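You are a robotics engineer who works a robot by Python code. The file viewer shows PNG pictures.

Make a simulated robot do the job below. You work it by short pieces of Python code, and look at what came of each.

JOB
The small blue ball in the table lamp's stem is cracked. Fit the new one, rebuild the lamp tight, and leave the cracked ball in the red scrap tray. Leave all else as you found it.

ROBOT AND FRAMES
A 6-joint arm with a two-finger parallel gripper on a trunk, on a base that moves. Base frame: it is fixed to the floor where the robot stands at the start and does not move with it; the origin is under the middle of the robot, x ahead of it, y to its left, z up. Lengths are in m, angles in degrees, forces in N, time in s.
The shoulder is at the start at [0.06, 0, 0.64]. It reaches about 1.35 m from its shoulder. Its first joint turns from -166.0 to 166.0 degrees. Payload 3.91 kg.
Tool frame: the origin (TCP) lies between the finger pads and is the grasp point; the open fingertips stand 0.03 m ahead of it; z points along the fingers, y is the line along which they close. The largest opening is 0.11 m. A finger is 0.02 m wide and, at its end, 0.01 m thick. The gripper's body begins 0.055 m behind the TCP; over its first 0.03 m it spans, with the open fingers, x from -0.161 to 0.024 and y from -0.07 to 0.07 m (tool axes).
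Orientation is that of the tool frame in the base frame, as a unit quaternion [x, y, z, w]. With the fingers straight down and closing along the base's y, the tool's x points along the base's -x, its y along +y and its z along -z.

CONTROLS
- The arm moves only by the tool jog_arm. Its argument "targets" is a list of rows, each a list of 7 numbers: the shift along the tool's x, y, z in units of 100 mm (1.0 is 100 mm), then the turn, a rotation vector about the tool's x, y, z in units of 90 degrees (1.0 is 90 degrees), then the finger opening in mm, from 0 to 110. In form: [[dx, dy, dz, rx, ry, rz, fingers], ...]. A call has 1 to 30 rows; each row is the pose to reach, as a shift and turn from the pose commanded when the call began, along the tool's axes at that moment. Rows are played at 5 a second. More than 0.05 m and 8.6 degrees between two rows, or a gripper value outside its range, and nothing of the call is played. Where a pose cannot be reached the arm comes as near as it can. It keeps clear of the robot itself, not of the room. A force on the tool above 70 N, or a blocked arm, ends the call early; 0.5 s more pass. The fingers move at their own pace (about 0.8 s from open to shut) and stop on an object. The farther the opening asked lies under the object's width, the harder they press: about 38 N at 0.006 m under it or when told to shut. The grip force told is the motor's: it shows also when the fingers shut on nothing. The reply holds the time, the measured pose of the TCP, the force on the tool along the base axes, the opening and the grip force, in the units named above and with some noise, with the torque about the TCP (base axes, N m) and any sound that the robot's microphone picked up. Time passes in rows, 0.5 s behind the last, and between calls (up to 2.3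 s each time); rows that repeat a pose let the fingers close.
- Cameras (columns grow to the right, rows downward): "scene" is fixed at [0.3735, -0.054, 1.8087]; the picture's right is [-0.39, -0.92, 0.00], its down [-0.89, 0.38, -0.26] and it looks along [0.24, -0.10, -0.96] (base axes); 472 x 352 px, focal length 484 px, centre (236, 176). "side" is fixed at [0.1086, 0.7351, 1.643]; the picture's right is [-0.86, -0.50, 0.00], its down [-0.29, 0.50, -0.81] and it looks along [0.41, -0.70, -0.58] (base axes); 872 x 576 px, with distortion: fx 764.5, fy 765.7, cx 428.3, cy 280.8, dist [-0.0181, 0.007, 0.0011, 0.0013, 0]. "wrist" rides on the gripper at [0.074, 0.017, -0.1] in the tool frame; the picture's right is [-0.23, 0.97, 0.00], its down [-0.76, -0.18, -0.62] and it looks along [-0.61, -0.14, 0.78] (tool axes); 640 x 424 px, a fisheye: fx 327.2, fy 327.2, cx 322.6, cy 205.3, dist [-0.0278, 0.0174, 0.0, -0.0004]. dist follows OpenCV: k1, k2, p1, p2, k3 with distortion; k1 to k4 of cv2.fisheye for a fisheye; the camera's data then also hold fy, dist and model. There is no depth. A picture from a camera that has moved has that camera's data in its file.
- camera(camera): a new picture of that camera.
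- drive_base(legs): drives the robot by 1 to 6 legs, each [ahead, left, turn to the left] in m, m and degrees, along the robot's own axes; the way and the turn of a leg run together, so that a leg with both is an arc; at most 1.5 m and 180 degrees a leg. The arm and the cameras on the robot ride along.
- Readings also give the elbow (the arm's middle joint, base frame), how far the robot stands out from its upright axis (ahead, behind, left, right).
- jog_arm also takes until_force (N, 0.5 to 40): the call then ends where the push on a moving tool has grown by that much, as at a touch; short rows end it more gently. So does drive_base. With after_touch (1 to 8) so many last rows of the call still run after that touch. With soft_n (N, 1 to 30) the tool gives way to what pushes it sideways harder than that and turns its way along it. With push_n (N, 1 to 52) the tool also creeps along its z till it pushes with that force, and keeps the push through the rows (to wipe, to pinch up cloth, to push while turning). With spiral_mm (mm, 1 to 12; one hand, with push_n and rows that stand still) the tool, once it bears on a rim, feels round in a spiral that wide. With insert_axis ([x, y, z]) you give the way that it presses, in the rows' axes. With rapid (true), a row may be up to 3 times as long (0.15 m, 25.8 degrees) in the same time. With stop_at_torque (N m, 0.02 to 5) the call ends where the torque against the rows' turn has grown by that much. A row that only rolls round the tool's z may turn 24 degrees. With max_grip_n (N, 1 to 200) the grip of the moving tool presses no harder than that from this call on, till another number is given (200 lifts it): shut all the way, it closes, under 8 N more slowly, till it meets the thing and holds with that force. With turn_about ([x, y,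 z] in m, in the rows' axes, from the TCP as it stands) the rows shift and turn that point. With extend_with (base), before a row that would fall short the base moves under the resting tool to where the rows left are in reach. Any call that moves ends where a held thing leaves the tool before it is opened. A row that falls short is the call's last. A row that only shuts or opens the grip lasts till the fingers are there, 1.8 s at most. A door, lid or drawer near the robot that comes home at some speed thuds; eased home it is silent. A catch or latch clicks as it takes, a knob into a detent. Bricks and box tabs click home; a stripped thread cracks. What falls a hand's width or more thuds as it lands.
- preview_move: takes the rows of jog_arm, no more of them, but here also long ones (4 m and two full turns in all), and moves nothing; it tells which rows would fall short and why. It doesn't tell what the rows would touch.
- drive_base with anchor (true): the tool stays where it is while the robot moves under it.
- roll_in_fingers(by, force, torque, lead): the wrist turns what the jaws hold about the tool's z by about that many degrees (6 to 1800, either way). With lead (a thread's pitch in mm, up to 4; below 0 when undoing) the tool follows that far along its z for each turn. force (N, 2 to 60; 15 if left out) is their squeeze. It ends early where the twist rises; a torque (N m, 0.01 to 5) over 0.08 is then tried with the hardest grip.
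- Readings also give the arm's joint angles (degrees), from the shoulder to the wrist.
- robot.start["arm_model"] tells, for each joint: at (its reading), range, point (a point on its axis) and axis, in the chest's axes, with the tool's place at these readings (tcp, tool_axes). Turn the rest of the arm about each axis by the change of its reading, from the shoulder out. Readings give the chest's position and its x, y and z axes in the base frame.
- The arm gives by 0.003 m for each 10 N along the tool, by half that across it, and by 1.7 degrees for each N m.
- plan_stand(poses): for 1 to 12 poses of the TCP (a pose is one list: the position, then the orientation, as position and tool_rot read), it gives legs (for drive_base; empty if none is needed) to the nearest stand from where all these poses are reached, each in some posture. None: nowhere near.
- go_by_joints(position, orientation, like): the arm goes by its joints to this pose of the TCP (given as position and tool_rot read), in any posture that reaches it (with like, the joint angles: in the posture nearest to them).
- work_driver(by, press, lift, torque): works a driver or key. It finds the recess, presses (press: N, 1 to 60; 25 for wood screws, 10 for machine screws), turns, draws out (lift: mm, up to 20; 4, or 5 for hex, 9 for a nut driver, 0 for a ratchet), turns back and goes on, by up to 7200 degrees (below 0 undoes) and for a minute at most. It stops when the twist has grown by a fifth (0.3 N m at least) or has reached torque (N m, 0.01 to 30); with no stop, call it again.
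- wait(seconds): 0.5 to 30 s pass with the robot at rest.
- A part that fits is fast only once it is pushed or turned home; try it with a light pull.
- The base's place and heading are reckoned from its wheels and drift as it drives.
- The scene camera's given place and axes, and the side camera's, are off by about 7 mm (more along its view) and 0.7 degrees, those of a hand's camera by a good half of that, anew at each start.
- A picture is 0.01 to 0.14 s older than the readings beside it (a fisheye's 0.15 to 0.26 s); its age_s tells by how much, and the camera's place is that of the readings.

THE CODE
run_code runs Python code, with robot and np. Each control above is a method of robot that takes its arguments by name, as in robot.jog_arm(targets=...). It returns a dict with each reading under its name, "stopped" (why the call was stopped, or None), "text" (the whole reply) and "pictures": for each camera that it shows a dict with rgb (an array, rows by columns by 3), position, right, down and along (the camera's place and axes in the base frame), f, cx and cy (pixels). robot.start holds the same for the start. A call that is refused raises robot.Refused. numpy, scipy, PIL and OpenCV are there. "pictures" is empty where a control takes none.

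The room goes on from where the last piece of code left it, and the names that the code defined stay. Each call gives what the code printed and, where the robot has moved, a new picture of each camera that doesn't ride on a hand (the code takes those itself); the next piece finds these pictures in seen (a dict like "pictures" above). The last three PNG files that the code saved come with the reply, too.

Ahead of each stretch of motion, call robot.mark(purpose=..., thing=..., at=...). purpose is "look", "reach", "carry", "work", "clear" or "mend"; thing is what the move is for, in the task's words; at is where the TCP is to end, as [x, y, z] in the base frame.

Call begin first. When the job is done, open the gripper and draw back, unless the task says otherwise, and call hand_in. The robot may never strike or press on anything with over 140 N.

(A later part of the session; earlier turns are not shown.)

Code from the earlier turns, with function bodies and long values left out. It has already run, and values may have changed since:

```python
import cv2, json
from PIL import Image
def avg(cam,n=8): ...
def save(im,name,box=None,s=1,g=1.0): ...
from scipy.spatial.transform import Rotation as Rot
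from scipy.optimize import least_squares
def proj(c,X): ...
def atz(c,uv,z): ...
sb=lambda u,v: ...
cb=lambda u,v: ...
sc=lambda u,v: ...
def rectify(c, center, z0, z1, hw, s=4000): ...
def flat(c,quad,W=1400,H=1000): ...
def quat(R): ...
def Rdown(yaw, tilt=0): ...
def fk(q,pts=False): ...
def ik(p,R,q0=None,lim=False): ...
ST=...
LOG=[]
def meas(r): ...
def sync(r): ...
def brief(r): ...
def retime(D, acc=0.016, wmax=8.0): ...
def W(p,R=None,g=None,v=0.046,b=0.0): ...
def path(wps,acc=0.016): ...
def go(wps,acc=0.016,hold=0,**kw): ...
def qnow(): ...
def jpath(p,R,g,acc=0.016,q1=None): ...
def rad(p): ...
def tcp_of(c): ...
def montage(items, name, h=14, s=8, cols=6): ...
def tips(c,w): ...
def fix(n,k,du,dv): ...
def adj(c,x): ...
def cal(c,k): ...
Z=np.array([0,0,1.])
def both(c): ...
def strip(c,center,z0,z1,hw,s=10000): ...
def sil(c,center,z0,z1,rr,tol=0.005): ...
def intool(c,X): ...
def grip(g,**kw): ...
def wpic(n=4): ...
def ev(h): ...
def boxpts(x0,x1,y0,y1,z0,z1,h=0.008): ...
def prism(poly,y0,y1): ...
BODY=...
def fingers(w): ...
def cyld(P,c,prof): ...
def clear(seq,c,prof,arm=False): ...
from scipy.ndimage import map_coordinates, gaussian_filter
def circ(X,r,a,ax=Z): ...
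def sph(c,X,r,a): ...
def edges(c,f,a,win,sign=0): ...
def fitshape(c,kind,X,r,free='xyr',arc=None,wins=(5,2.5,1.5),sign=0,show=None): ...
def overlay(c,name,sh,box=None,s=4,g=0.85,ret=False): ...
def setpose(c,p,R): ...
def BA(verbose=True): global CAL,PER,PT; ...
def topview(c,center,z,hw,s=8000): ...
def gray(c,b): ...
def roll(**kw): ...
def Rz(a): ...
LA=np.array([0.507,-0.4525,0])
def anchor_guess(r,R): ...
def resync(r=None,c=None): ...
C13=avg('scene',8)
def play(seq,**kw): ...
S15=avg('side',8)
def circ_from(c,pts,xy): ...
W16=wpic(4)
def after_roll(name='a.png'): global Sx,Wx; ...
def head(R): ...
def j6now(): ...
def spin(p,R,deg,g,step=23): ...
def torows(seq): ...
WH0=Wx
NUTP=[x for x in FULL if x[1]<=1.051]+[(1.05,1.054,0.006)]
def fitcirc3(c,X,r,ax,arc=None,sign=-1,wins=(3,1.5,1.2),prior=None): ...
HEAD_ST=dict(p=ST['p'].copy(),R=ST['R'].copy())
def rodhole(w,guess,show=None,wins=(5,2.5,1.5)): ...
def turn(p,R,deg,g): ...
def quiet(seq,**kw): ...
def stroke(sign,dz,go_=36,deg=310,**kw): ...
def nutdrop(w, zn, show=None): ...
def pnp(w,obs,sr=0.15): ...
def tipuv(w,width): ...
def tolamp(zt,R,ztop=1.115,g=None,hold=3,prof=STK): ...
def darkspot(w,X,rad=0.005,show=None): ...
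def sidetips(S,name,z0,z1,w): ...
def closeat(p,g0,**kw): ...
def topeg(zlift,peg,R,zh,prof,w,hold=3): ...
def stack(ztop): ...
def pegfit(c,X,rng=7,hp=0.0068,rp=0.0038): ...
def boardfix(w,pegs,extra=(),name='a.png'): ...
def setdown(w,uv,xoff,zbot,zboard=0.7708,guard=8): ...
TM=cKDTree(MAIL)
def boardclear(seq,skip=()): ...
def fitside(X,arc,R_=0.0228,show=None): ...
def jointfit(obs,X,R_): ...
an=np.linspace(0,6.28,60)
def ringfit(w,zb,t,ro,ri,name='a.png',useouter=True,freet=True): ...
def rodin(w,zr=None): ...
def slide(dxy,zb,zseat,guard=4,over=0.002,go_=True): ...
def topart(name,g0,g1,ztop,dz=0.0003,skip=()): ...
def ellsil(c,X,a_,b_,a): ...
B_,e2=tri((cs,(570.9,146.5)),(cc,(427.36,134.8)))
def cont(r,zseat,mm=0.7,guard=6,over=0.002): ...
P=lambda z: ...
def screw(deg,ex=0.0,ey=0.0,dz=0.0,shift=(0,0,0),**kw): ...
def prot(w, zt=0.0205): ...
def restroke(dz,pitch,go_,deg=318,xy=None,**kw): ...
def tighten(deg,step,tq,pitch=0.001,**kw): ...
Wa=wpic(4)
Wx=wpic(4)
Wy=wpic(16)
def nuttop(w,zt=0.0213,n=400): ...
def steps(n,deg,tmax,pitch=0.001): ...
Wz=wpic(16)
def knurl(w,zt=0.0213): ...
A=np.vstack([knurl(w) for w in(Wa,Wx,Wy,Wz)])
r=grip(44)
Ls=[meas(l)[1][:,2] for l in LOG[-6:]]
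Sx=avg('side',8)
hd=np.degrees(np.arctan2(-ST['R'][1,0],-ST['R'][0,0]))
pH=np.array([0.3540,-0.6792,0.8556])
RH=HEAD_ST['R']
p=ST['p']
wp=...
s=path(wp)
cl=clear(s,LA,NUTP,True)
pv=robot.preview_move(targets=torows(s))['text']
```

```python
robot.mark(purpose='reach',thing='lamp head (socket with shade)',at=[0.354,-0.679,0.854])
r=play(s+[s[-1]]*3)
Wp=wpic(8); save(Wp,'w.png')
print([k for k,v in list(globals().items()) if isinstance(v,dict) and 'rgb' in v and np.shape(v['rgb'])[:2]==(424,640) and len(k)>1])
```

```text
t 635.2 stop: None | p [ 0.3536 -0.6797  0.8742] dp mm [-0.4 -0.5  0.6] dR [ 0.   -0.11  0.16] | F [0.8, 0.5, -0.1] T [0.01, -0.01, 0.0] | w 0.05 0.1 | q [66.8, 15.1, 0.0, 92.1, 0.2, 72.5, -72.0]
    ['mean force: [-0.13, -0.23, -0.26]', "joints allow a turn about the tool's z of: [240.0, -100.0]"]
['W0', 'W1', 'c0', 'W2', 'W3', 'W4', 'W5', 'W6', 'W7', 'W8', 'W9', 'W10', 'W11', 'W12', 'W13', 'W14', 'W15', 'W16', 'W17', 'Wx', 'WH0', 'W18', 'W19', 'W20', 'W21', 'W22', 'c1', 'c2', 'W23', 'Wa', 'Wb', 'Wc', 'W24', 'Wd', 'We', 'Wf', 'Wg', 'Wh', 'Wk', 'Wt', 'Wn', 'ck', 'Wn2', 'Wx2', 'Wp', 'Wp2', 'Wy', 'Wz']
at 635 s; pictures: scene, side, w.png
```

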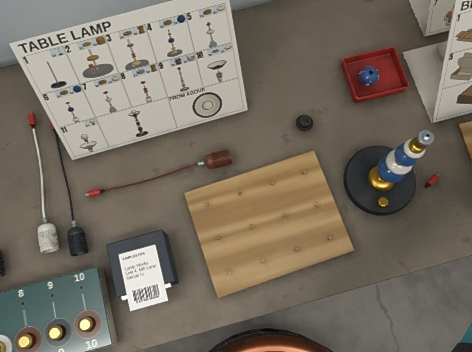

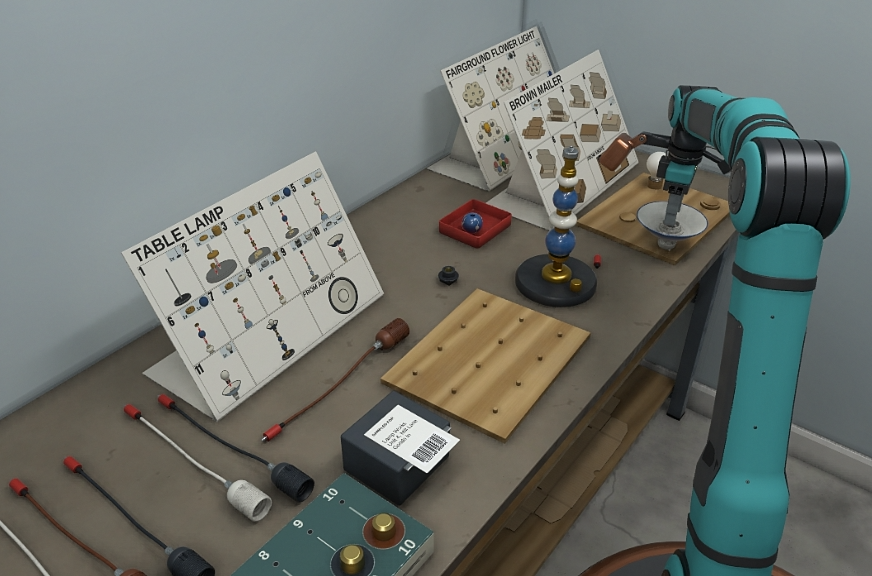

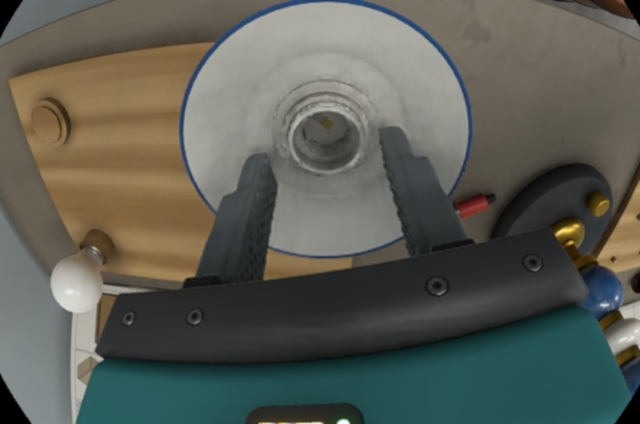

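```python
def rimfit(w,z0,r0=0.069,name=None,x0=(0,0)):
    c=cal(w,'W'); p,R=tcp_of(w); a=np.radians(np.arange(0,360,2.0)); v=np.array([x0[0],x0[1],z0,0,0.])
    def F(v,a):
        Q=Rot.from_rotvec([v[3],v[4],0]).as_matrix(); return p+(v[:3]+np.c_[r0*np.cos(a),r0*np.sin(a),0*a]@Q.T)@R.T
    im=np.asarray(w['rgb'],float); d=dict(c); d['rgb']=np.repeat(im[...,:1],3,2)
    for win in(9,5,2.5,1.5):
        uv=proj(c,F(v,a)); ok=(uv[:,1]>win+4)&(uv[:,1]<415); aa=a[ok]
        E,nn,g=edges(d,lambda a:F(v,a),aa,win,-1)
        o=E+nn*1.3*np.sign(((E-proj(c,F(v,a)).mean(0))*nn).sum(1))[:,None]; i_=E-(o-E)*2
        col=lambda q,k: map_coordinates(im[...,k],[q[:,1],q[:,0]],order=1,mode='nearest')
        m=(col(o,2)-col(o,0)>8)&(col(i_,0)>110)
        s_=least_squares(lambda x:((proj(c,F(x,aa[m]))-E[m])*nn[m]).sum(1),v,loss='cauchy',f_scale=0.3,x_scale=[.001]*3+[.01]*2); v=s_.x
    if name: overlay(c,name,[(proj(c,F(v,an)),E[m])],box=(130,0,520,330),s=2.5)
    ax=Rot.from_rotvec([v[3],v[4],0]).apply([0,0,1]); print('rim',np.round(v[:3]*1000,2),'axis deg',np.round(np.degrees(ax[:2]),2),'n',m.sum(),'res',np.median(abs(s_.fun)).round(2),'cup bottom',np.round((v[:3]+ax*0.071)*1000,2))
    return v[:3],ax
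X,ax=rimfit(Wp,0.032,name='a.png')
for k in['W14','W15','W16','W17','WH0']:
    w=globals()[k]; print(k,tcp_of(w)[0],round(head(tcp_of(w)[1]),1))
    try: rimfit(w,tcp_of(w)[0][2]-1.119 if tcp_of(w)[0][2]<1.15 and tcp_of(w)[0][2]>1.1 else 0.014)
    except Exception as e: print(e)
```

```text
rim [ 0.65  0.7  32.49] axis deg [ 0.03 -0.13] n 134 res 0.1 cup bottom [  0.68   0.54 103.49]
W14 [ 0.4533 -0.9295  0.838 ] 55.2
numpy/_core/fromnumeric.py:3860: RuntimeWarning: Mean of empty slice.
  return _methods._mean(a, axis=axis, dtype=dtype,
numpy/_core/_methods.py:144: RuntimeWarning: invalid value encountered in scalar divide
  ret = ret.dtype.type(ret / rcount)
rim [ 0.  0. 14.] axis deg [0. 0.] n 0 res nan cup bottom [ 0.  0. 85.]
W15 [ 0.5069 -0.4503  1.1628] -95.2
rim [-2.12  0.33 43.94] axis deg [0.07 0.38] n 151 res 0.08 cup bottom [ -2.03   0.81 114.94]
W16 [ 0.507  -0.4525  1.1318] -95.4
rim [-1.31  0.51 12.86] axis deg [ 0.2  -1.33] n 123 res 0.09 cup bottom [-1.06 -1.14 83.84]
W17 [ 0.507  -0.4525  1.1318] -71.4
rim [-1.3   0.49 12.87] axis deg [ 0.18 -1.3 ] n 123 res 0.1 cup bottom [-1.08 -1.12 83.85]
WH0 [ 0.5066 -0.452   1.1435] 98.5
rim [ 0.31  0.25 14.24] axis deg [ 0.23 -0.13] n 122 res 0.1 cup bottom [ 0.6   0.09 85.24]
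at 635 s; pictures: a.png
```

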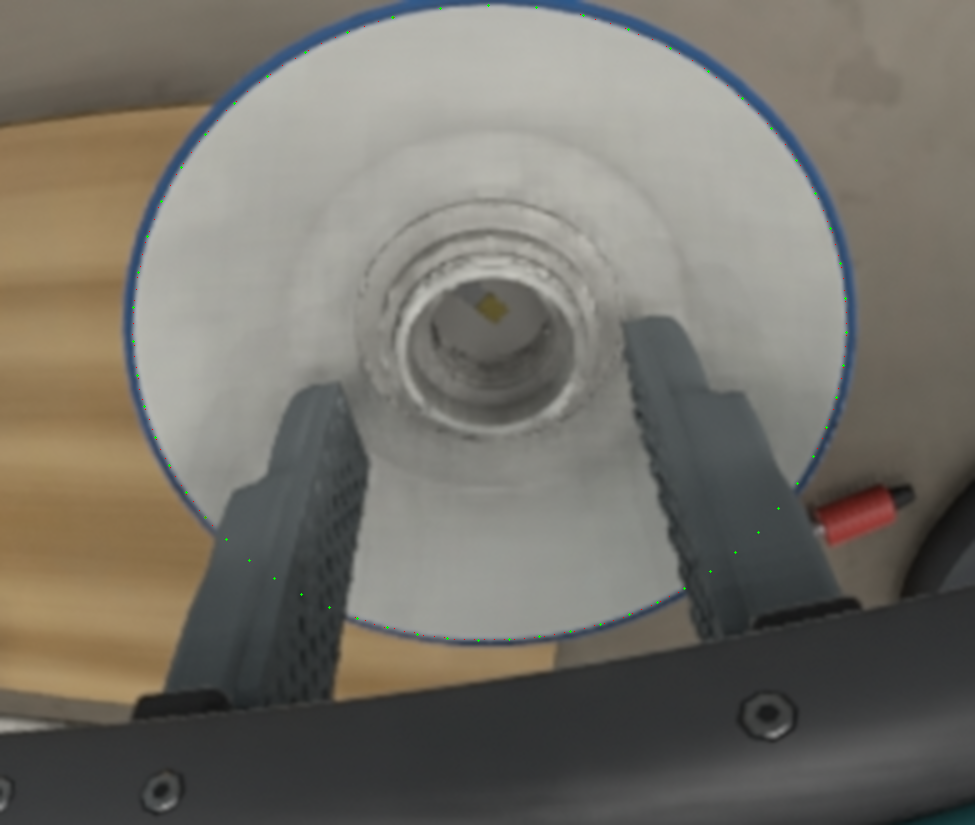

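```python
p=ST['p']+ST['R']@np.array([0.00065,0.0007,0.0195])
r=go([W(p,v=0.015)],hold=3)
Wp=wpic(8); X,ax=rimfit(Wp,0.013)
```

```text
t 636.5 stop: None | p [ 0.3523 -0.6786  0.8533] dp mm [-1.  -0.  -0.8] dR [ 0.   -0.11  0.16] | F [-1.1, 0.7, -0.2] T [-0.01, -0.02, 0.0] | w 0.05 0.1 | q [66.8, 15.5, 0.0, 93.7, 0.2, 70.6, -72.0]
    ['mean force: [0.1, -0.05, -0.11]', "joints allow a turn about the tool's z of: [240.0, -100.0]"]
rim [ 0.28  0.23 12.96] axis deg [ 0.02 -0.13] n 107 res 0.1 cup bottom [ 0.31  0.06 83.96]
at 637 s; pictures: scene, side
```

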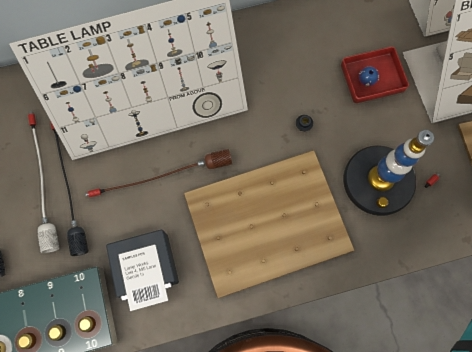

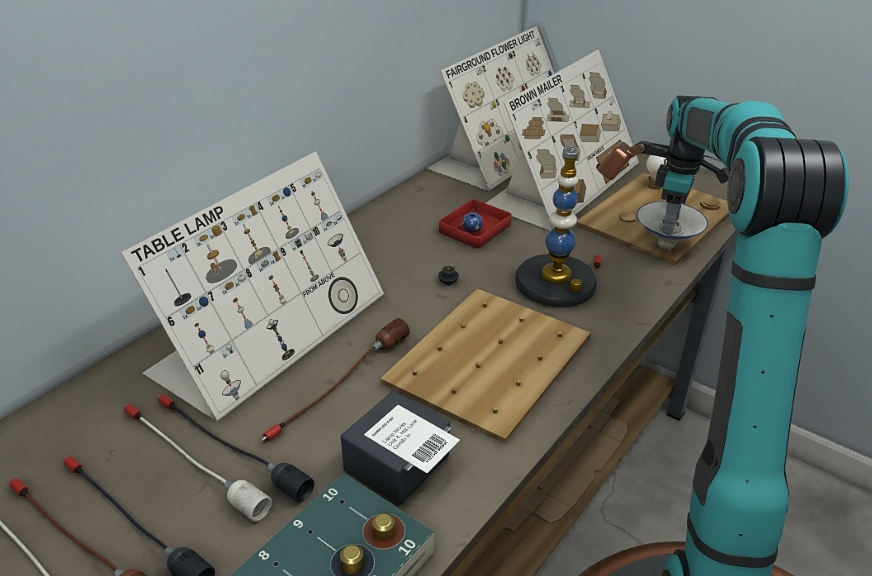

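```python
for l in LOG:
    if 128<l['t']<266: print(l['t'],l['position'],l['force'],l['wrist_torque'],l['gripper_width'],l['gripper_force'],l['joint angles'][6],l['stopped'])
save(np.hstack([w['rgb'][100:230,250:405] for w in(W16,WH0,Wp)]),'a.png',None,3.2)
```

```text
128.8 [0.453, -0.9294, 0.8376] [-1.5, -1.2, 0.1] [-0.05, 0.05, -0.01] 0.0532 13.3 -122.3 stopped in row 7: the force on the tool changed by as much as was asked; the commanded pose now lies on the row's line, as far along as the tool got
129.4 [0.4536, -0.9288, 0.839] [0.8, 0.1, 0.1] [-0.03, 0.0, -0.04] 0.0723 0.2 -122.2 None
135.5 [0.5056, -0.4506, 1.163] [0.7, -0.5, 0.6] [-0.02, -0.02, 0.0] 0.0563 0.1 49.8 None
136.8 [0.5068, -0.4521, 1.133] [0.5, -0.4, 0.0] [0.04, -0.03, 0.02] 0.0528 0.1 50.3 None
137.8 [0.5069, -0.4524, 1.1331] [1.3, -1.6, 1.5] [-0.09, -0.14, 0.01] 0.0368 37.4 50.1 None
138.4 [0.507, -0.4526, 1.1331] [3.3, -0.2, 1.8] [-0.07, -0.19, -0.14] 0.0368 37.9 48.4 None
139.1 [0.5068, -0.4525, 1.1331] [1.4, -0.9, 1.7] [-0.1, -0.13, -0.17] 0.0368 37.5 44.6 None
140.2 [0.5067, -0.4526, 1.1332] [-0.8, 4.1, 1.1] [0.0, -0.03, -0.06] 0.0368 37.9 26.1 None
203.8 [0.5066, -0.4526, 1.1382] [0.1, -0.1, 0.0] [-0.01, 0.01, 0.0] 0.0569 0.0 -144.2 None
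207.0 [0.5071, -0.4529, 1.1353] [1.3, -0.2, -0.3] [-0.02, -0.01, 0.0] 0.0518 0.1 96.2 None
255.5 [0.5069, -0.4522, 1.143] [-1.0, -0.2, -1.1] [0.04, 0.02, -0.01] 0.0366 22.3 -143.8 it has come off its thread and is still held
261.7 [0.352, -0.6791, 0.8753] [0.0, 0.1, -1.2] [0.04, 0.02, -0.01] 0.0366 22.7 -71.6 None
264.2 [0.3542, -0.6792, 0.8556] [0.3, -0.4, -1.4] [0.0, 0.0, 0.0] 0.0366 23.2 -71.6 stopped in row 9: the force on the tool changed by as much as was asked; the commanded pose now lies on the row's line, as far along as the tool got
265.1 [0.3544, -0.6792, 0.8556] [-0.1, 0.0, -0.1] [0.0, 0.0, 0.01] 0.0503 0.1 -71.5 None
at 637 s; pictures: a.png
```

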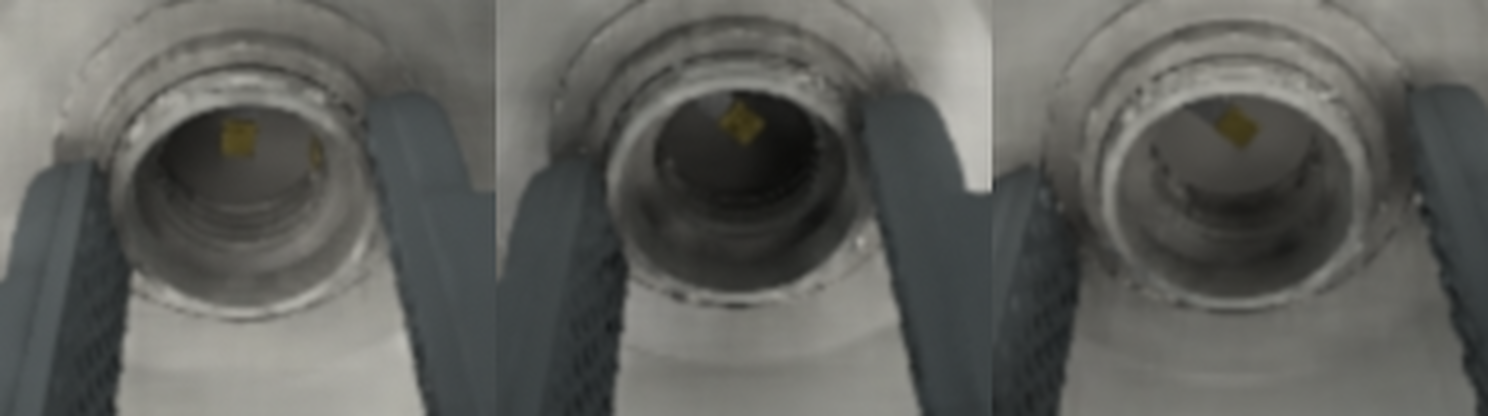

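```python
r=grip(0,max_grip_n=28)
Wp2=wpic(6); X,ax=rimfit(Wp2,0.013)
AXR=np.array([0.5073,-0.4528,0]); RN=Rdown(106,0); p=ST['p']
wp=[W(p+Z*0.03,v=0.02,b=0.012),W(p+Z*0.13,Rdown(20,0),b=0.06),W(np.r_[p[:2]*0.55+AXR[:2]*0.45,1.165],Rdown(72,0),b=0.06),W(AXR+Z*1.165,RN,b=0.012),W(AXR+Z*1.147,v=0.02)]
s=path(wp); cl=clear([(a,b,37) for a,b,g in s],LA,NUTP,True); print(len(s),cl.min(1))
HP=np.vstack([circ(np.array([0,0,z]),rr,an) for z,rr in[(0.013,0.071),(0.04,0.05),(0.05,0.027),(0.084,0.022),(0.084,0.001)]])
print('head-lamp',[int(cyld(a+HP@b.T,LA,NUTP[:-1]+[(1.05,1.0565,0.005)])*1000) for a,b,g in s]); print('card',min(TM.query(a+BODY@b.T)[0].min() for a,b,g in s))
pv=robot.preview_move(targets=torows(s))['text']; assert 'every row' in pv,pv
```

```text
t 637.9 stop: None | p [ 0.3518 -0.679   0.8531] dp mm [-1.5 -0.4 -1. ] dR [0.11 0.   0.04] | F [-0.4, 1.2, 0.3] T [0.03, 0.03, 0.02] | w 0.0368 22.5 | q [66.8, 15.6, 0.0, 93.6, 0.1, 70.7, -71.9]
    ['mean force: [-0.15, -0.22, -0.07]', "joints allow a turn about the tool's z of: [240.0, -100.0]"]
rim [-0.47  0.1  12.57] axis deg [ 0.02 -0.16] n 114 res 0.1 cup bottom [-0.44 -0.1  83.57]
20 [ 88  64 145 163]
head-lamp [138, 147, 157, 172, 172, 169, 159, 145, 127, 113, 107, 105, 96, 82, 59, 35, 24, 24, 14, 6]
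card 0.13290799627436428
at 638 s; pictures: scene, side
```

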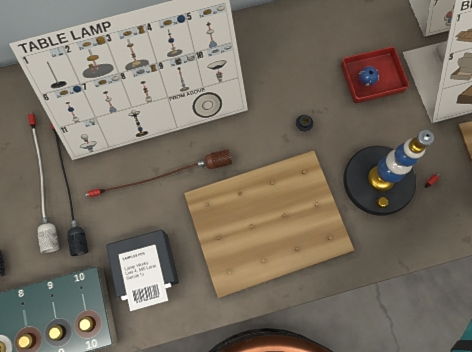

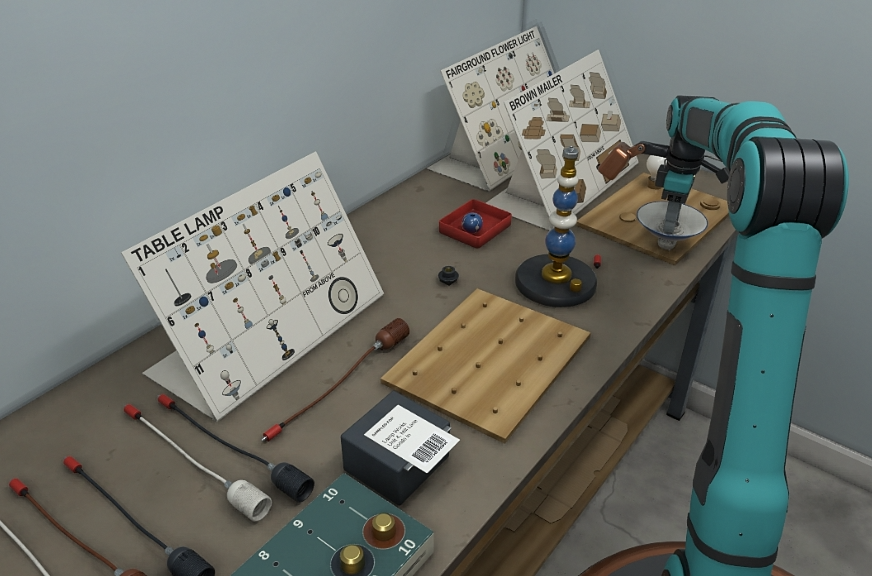

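```python
robot.mark(purpose='carry',thing='lamp head (socket with shade)',at=[0.5073,-0.4528,1.137])
r=play(s+[s[-1]]*3)
Wh=wpic(10); X,ax=rimfit(Wh,0.013); save(Wh,'w.png'); print(Wh['rep'][0])
Sx=avg('side',16); Cx=avg('scene',16); cs=cal(Sx,'S'); cc=cal(Cx,'C'); save(np.hstack([S15['rgb'][85:175,525:625],Sx['rgb'][85:175,525:625]]),'a.png',None,7); save(np.hstack([C13['rgb'][65:180,385:472],Cx['rgb'][65:180,385:472]]),'b.png',None,7)
```

```text
t 642.6 stop: None | p [ 0.5085 -0.4521  1.1481] dp mm [1.2 0.7 1.1] dR [-0.11  0.23  0.26] | F [-1.0, -0.1, -0.8] T [0.02, 0.0, -0.04] | w 0.0368 22.9 | q [45.4, 5.0, 0.0, 76.2, -0.1, 98.7, -151.5]
    ['mean force: [0.19, 0.15, -2.04]', "joints allow a turn about the tool's z of: [320.0, -20.0]"]
rim [-0.47  0.13 12.58] axis deg [-0.  -0.2] n 124 res 0.1 cup bottom [-0.47 -0.12 83.58]
[ 0.5073 -0.4516  1.1477]
at 643 s; pictures: scene, side, w.png, a.png, b.png
```

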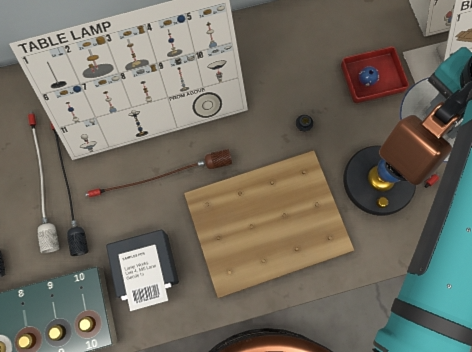

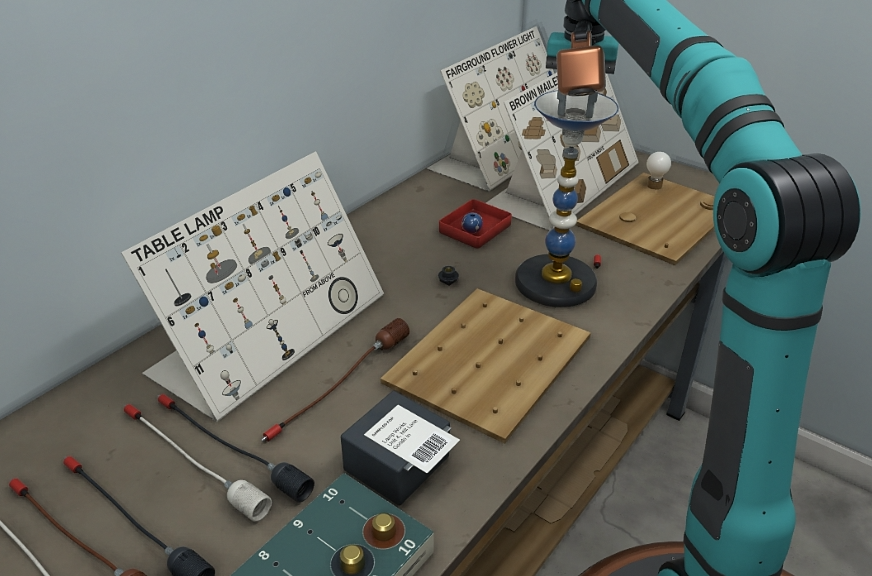

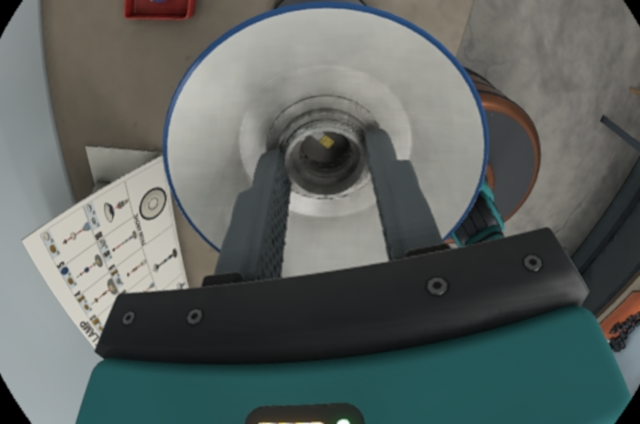

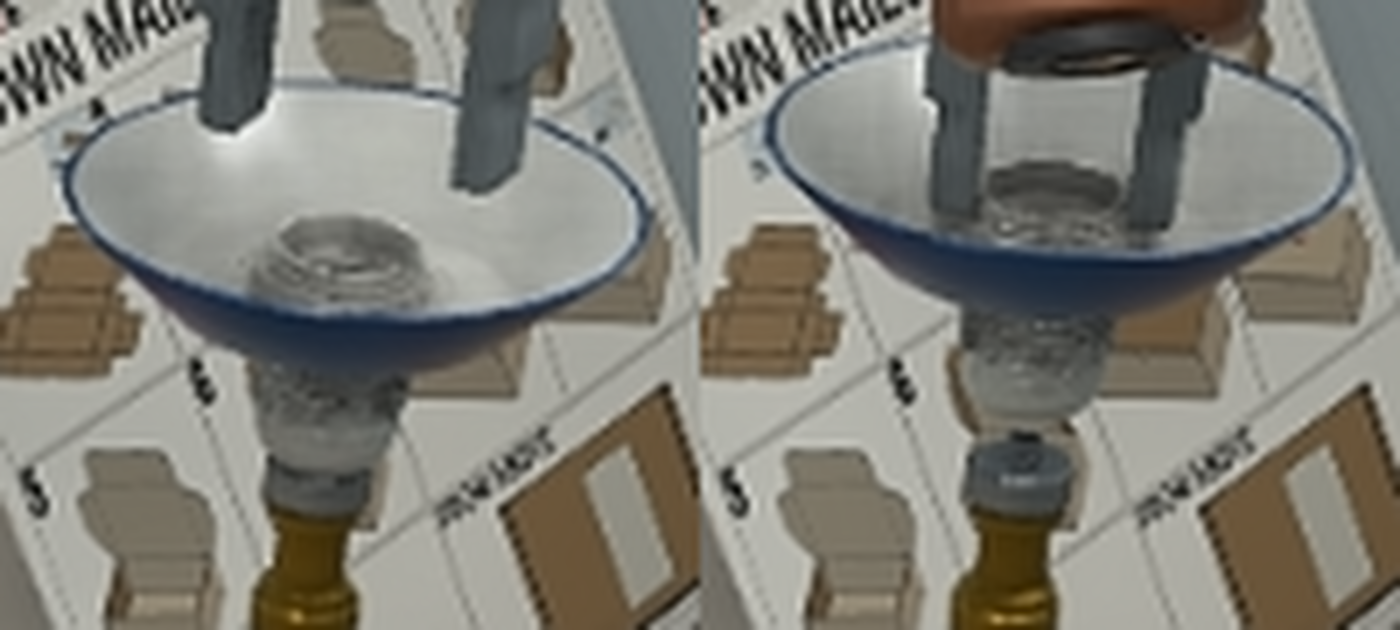

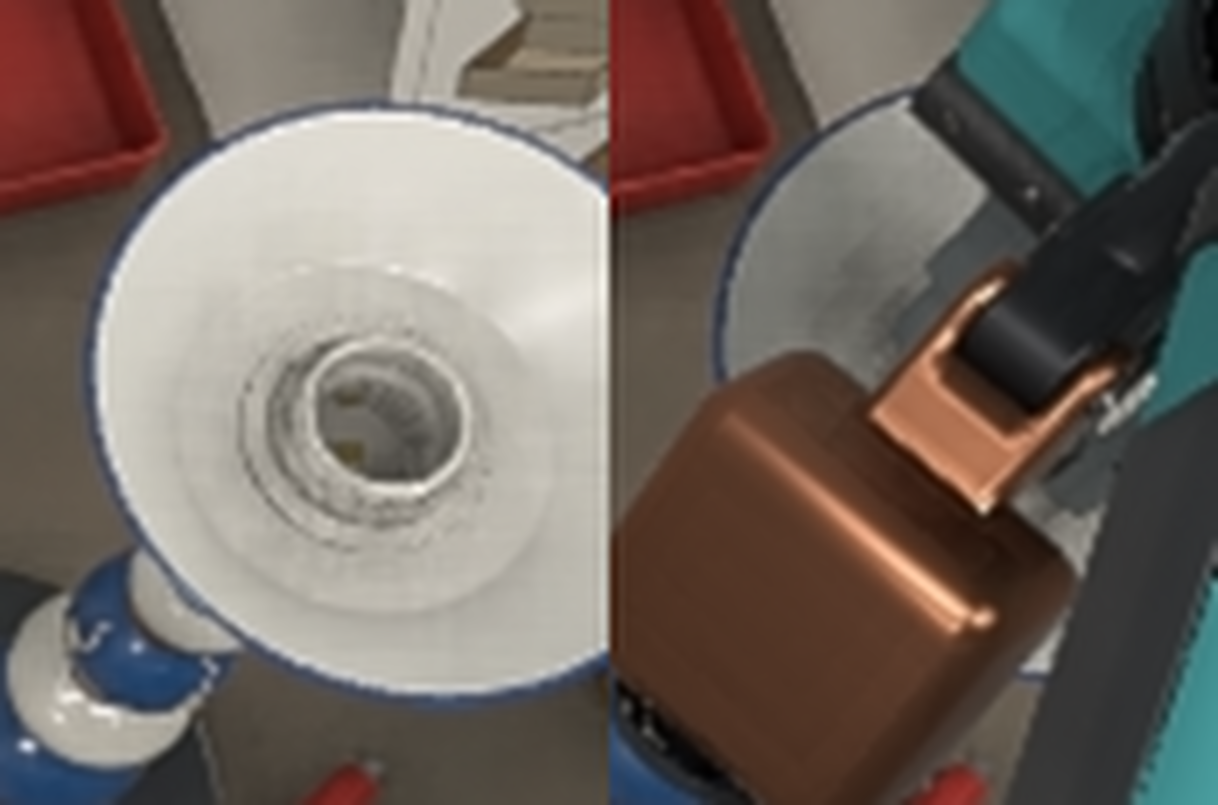

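```python
def darkline(c,P,Pn,win):
    u=proj(c,P); n=proj(c,Pn)-u; t=np.gradient(u,axis=0); nn=np.c_[t[:,1],-t[:,0]]; nn/=np.linalg.norm(nn,axis=1)[:,None]; nn*=np.sign((nn*n).sum(1))[:,None]
    im=np.asarray(c['rgb'],float); g=im[...,2]-im[...,0]; d=np.arange(-win,win+.01,0.05)
    Q=u[:,None]+nn[:,None]*d[None,:,None]; V=map_coordinates(im[...,0],[Q[...,1],Q[...,0]],order=3,mode='nearest'); i=V.argmin(1); E=u+nn*d[i][:,None]
    ok=(i>0)&(i<len(d)-1)&(map_coordinates(g,[E[:,1],E[:,0]],order=1,mode='nearest')>12)
    return E,nn,ok
def rim2(obs,X,tilt=(0,0),r0=0.0702,show=None,freetilt=False):
    v=np.r_[X,r0,np.radians(tilt)]
    F=lambda v,a,dr=0: circ(v[:3],v[3]+dr,a,np.r_[v[4:6],1]/np.linalg.norm(np.r_[v[4:6],1])); k=6 if freetilt else 4
    for win in(3,1.5,1.2):
        EE=[]
        for c,arcs in obs:
            for p_,q_ in arcs:
                a=np.radians(np.arange(p_,q_,2.)); E,nn,ok=darkline(c,F(v,a),F(v,a,0.001),win); EE.append((c,a[ok],E[ok],nn[ok]))
        f=lambda x:np.concatenate([((proj(c,F(np.r_[x,v[k:]],a)).reshape(-1,2)-E)*nn).sum(1) for c,a,E,nn in EE if len(a)])
        s_=least_squares(f,v[:k],loss='cauchy',f_scale=0.2,x_scale=0.001); v[:k]=s_.x
    if show is not None: show+=[(c,proj(c,F(v,an)),E) for c,a,E,nn in EE]
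    print(np.round(v[:4]*1000,2),np.round(np.degrees(v[4:]),2),len(s_.fun),np.median(abs(s_.fun)).round(2)); return v
X0=B_+Z*0.079
for a_ in range(0,360,30): print(a_,np.round(proj(cs,circ(X0,0.07,np.radians([a_]))),0),np.round(proj(cc,circ(X0,0.07,np.radians([a_]))),0))
```

```text
0 [538.  96.] [424.  78.]
30 [534. 104.] [407.  91.]
60 [542. 112.] [401. 112.]
90 [560. 118.] [406. 134.]
120 [582. 121.] [423. 152.]
150 [603. 118.] [447. 161.]
180 [615. 112.] [471. 157.]
210 [617. 104.] [488. 143.]
240 [607.  96.] [494. 122.]
270 [590.  90.] [487. 100.]
300 [570.  88.] [470.  83.]
330 [550.  90.] [447.  75.]
at 643 s; pictures: none, as the robot has not moved
```

```python
sS=[(-25,215)]; sC=[(0,78),(146,154)]
cS15=cal(S15,'S'); cC13=cal(C13,'C')
v0=rim2([(cS15,sS),(cC13,sC)],B_+Z*0.063); rim2([(cS15,[(0,360)]),(cC13,[(-60,175)])],B_+Z*0.063,freetilt=True)
sh=[]; v1=rim2([(cs,sS),(cc,sC)],X0,show=sh); v2=rim2([(cs,sS),(cc,sC)],X0,freetilt=True)
print('diff',np.round((v1[:3]-v0[:3])*1000,2),'rod',B_)
overlay(cs,'a.png',[(u,E) for c_,u,E in sh if c_ is cs],s=9); overlay(cc,'b.png',[(u,E) for c_,u,E in sh if c_ is cc],box=(385,65,472,180),s=8)
print('cup',sil(cs,LA,1.068,1.075,0.0165,0.004),'was',sil(cS15,LA,1.052,1.059,0.0165,0.004),'nut',sil(cs,LA,1.042,1.047,0.013,0.003))
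print([np.round(np.degrees(meas(l)[1][:2,2]),2) for l in LOG[-4:]],np.degrees(Wh['rep'][1][:2,2]))
```

```text
[ 506.01 -451.85 1118.07   69.96] [0. 0.] 112 0.32
[ 505.79 -451.61 1119.44   69.56] [-0.97  1.49] 153 0.15
[ 506.13 -451.52 1132.57   69.31] [0. 0.] 103 0.19
[ 506.03 -451.19 1133.95   69.18] [-0.33  1.3 ] 103 0.1
diff [ 0.12  0.32 14.5 ] rod [ 0.5067 -0.4524  1.0563]
cup (array([ 0.5089, -0.4518,  0.    ]), np.float64(0.036699999999999774)) was (array([ 0.5067, -0.4526,  0.    ]), np.float64(0.0331999999999998)) nut (array([ 0.5068, -0.4526,  0.    ]), np.float64(0.027099999999999836))
[array([0.11, 0.01]), array([0.11, 0.01]), array([-0.01,  0.11]), array([-0.23, -0.11])] [-0.2744  0.1161]
at 643 s; pictures: a.png, b.png
```

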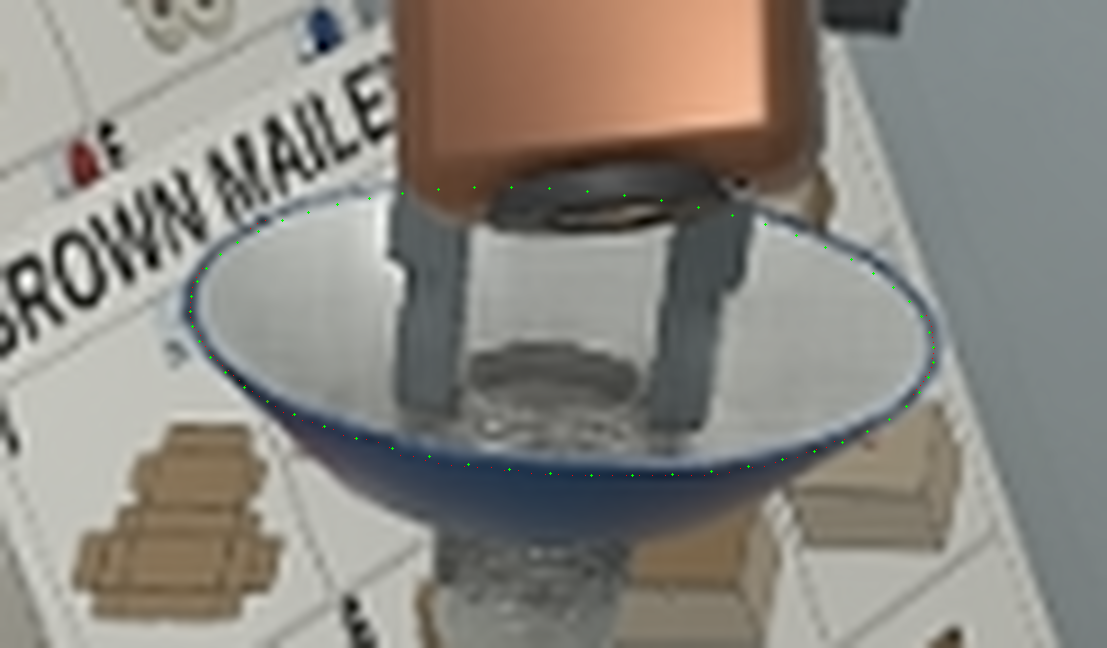

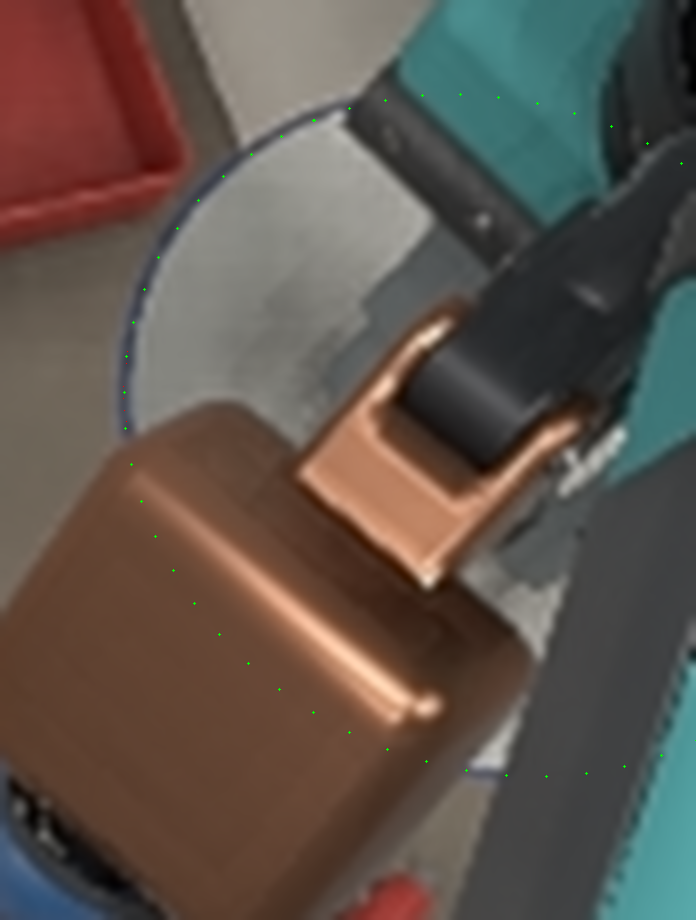

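```python
p=ST['p']+np.array([0.0007,-0.0006,0]); z0=p[2]; R=ST['R']
r=play([(p-Z*d,R,0) for d in(0.002,0.005,0.007,0.008,0.009,0.010,0.011,0.012,0.013)],until_force=2.5); print('sank',z0-ST['p'][2])
Wx=wpic(8); X,ax=rimfit(Wx,0.013)
Sx=avg('side',16); Cx=avg('scene',16); cs=cal(Sx,'S'); cc=cal(Cx,'C'); v1=rim2([(cs,sS),(cc,sC)],B_+Z*0.067); print('diff',np.round((v1[:3]-v0[:3])*1000,2))
save(np.hstack([S15['rgb'][85:175,525:625],Sx['rgb'][85:175,525:625]]),'a.png',None,7)
```

```text
t 644.8 stop: stopped in row 8: the force on the tool changed by as much as was asked; the commanded pose now lies on the row's line, as far along as the tool got | p [ 0.5069 -0.4537  1.1363] dp mm [-1.1 -0.3  2.3] dR [-0.02  0.16  0.1 ] | F [-0.9, -0.1, -0.9] T [-0.02, 0.04, 0.01] | w 0.0368 22.6 | q [45.3, 5.0, 0.0, 77.5, -0.2, 97.6, -151.5]
    ["joints allow a turn about the tool's z of: [320.0, -20.0]", "stopped in row 8: the force on the tool changed by as much as was asked; the commanded pose now lies on the row's line, as far along as the tool got"]
sank 0.010699999999999932
rim [-0.42  0.24 12.67] axis deg [-0.19 -0.22] n 124 res 0.1 cup bottom [-0.65 -0.04 83.67]
[ 506.93 -453.09 1122.4    69.75] [0. 0.] 112 0.21
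diff [ 0.92 -1.24  4.33]
at 645 s; pictures: scene, side, a.png
```

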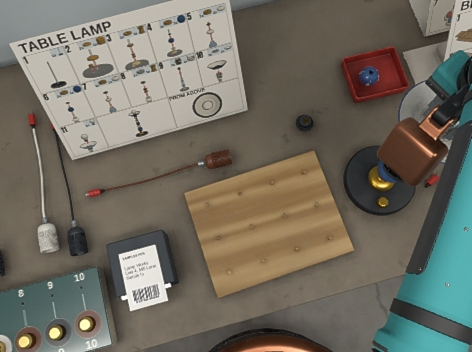

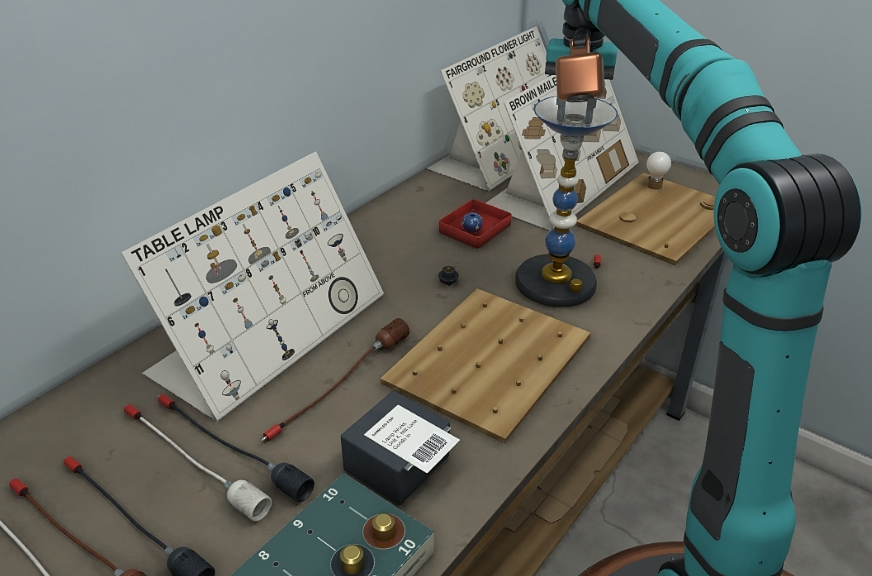

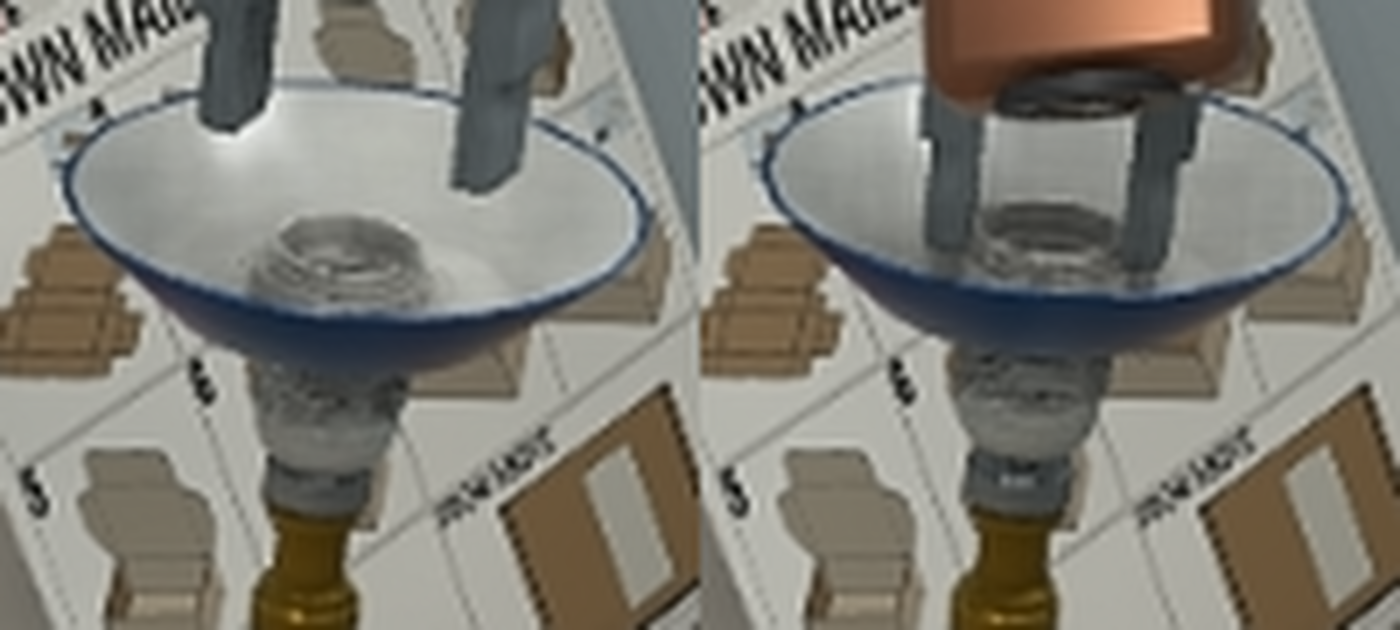

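```python
robot.mark(purpose='work',thing='lamp head (socket with shade)',at=[0.5073,-0.4528,1.132])
print(robot.preview_move(targets=[[0,0,0,0,0,a/90,0] for a in np.linspace(20,306,15)])['text'])
r=screw(304,-0.00045,0.0001,shift=(-0.0001,0.0004,0),push_n=3,stop_at_torque=0.14)
def headstate():
    global Wx,Sx,Cx,cs,cc
    Wx=wpic(5); X,ax=rimfit(Wx,0.013); Sx=avg('side',10); Cx=avg('scene',10); cs=cal(Sx,'S'); cc=cal(Cx,'C'); v1=rim2([(cs,sS),(cc,sC)],B_+Z*0.065); print('diff',np.round((v1[:3]-v0[:3])*1000,2)); return X,ax,v1
headstate(); save(np.hstack([S15['rgb'][85:175,525:625],Sx['rgb'][85:175,525:625]]),'a.png',None,7)
```

```text
every row is in reach
t 649.4 stop: None | p [ 0.5069 -0.4528  1.137 ] dp mm [-1.2 -0.2  0.7] dR [-0.19  0.26  0.28] | F [-3.5, -2.4, 1.8] T [-0.03, 0.04, -0.01] | w 0.0368 22.8 | q [45.2, 4.9, 0.0, 77.7, -0.4, 97.3, 152.5]
    ["joints allow a turn about the tool's z of: [20.0, -320.0]"]
   F tool [-2.6  3.4 -1.8]
rim [-0.45  0.14 12.72] axis deg [-0.01 -0.2 ] n 124 res 0.1 cup bottom [-0.46 -0.11 83.71]
[ 506.78 -452.94 1120.61   69.92] [0. 0.] 85 0.25
diff [ 0.78 -1.1   2.54]
at 649 s; pictures: scene, side, a.png
```

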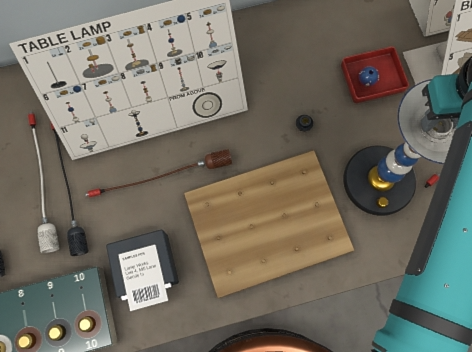

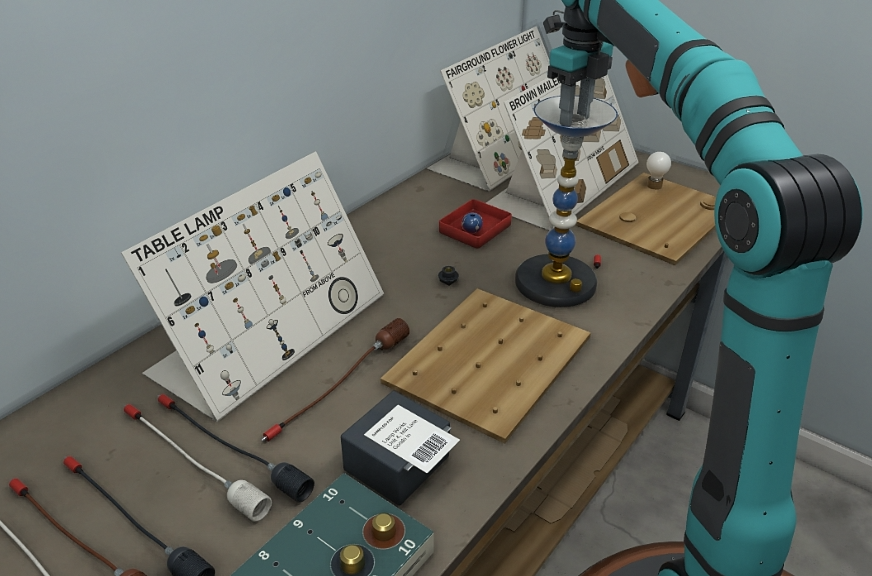

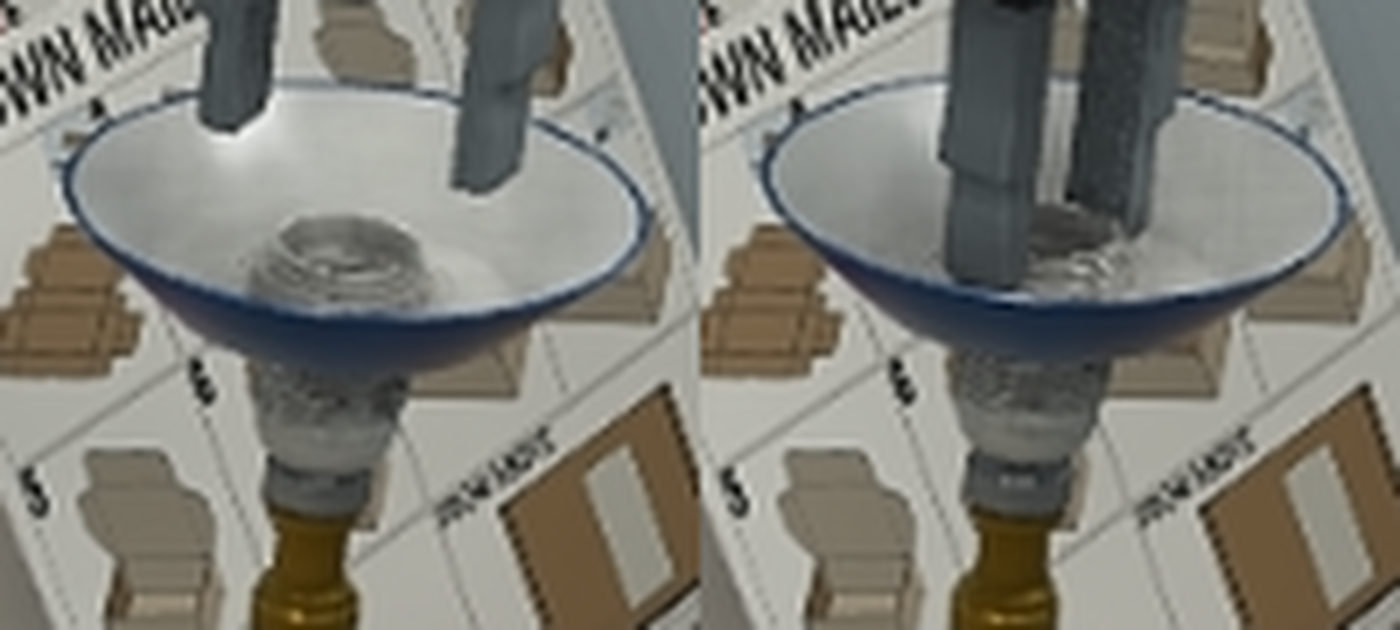

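```python
def headstroke(deg=304,tq=0.13):
    r=quiet([(ST['p'],ST['R'],50)]); w=wpic(4); X,ax=rimfit(w,0.013)
    p=ST['p']+ST['R']@np.array([X[0],X[1],X[2]-0.0128]); R=ST['R']
    s=[(p,R,50)]+turn(p,R,-deg,50); s+=[(p,s[-1][1],0)]; quiet(s)
    return screw(deg,dz=0.001*deg/360,stop_at_torque=tq)
r=headstroke(); headstate()
```

```text
t 650.6 None p [0.5071, -0.4527, 1.1369] F [-0.6, 0.7, 0.1] T [0.0, 0.02, 0.0] w 0.0505 j6 152.6 []
rim [-1.    0.74 12.32] axis deg [ 0.05 -0.29] n 116 res 0.09 cup bottom [-0.93  0.38 83.32]
t 654.7 None p [0.5063, -0.4521, 1.1357] F [-1.0, -1.1, 2.3] T [-0.03, 0.11, -0.07] w 0.0404 j6 -151.7 []
t 658.2 stop: None | p [ 0.5059 -0.4529  1.1346] dp mm [-1.1  0.1 -1.3] dR [-0.24 -0.08  0.17] | F [-0.7, 3.1, 0.7] T [-0.06, 0.05, 0.0] | w 0.0369 25.8 | q [45.5, 4.7, 0.0, 78.0, 0.0, 96.9, 152.4]
    ["joints allow a turn about the tool's z of: [20.0, -320.0]"]
   F tool [-1.6 -2.7 -0.7]
rim [ 0.25  0.24 12.61] axis deg [-0.02 -0.37] n 124 res 0.09 cup bottom [ 0.22 -0.22 83.6 ]
[ 506.61 -453.67 1119.66   70.  ] [0. 0.] 89 0.23
diff [ 0.6  -1.83  1.6 ]
at 658 s; pictures: scene, side
```

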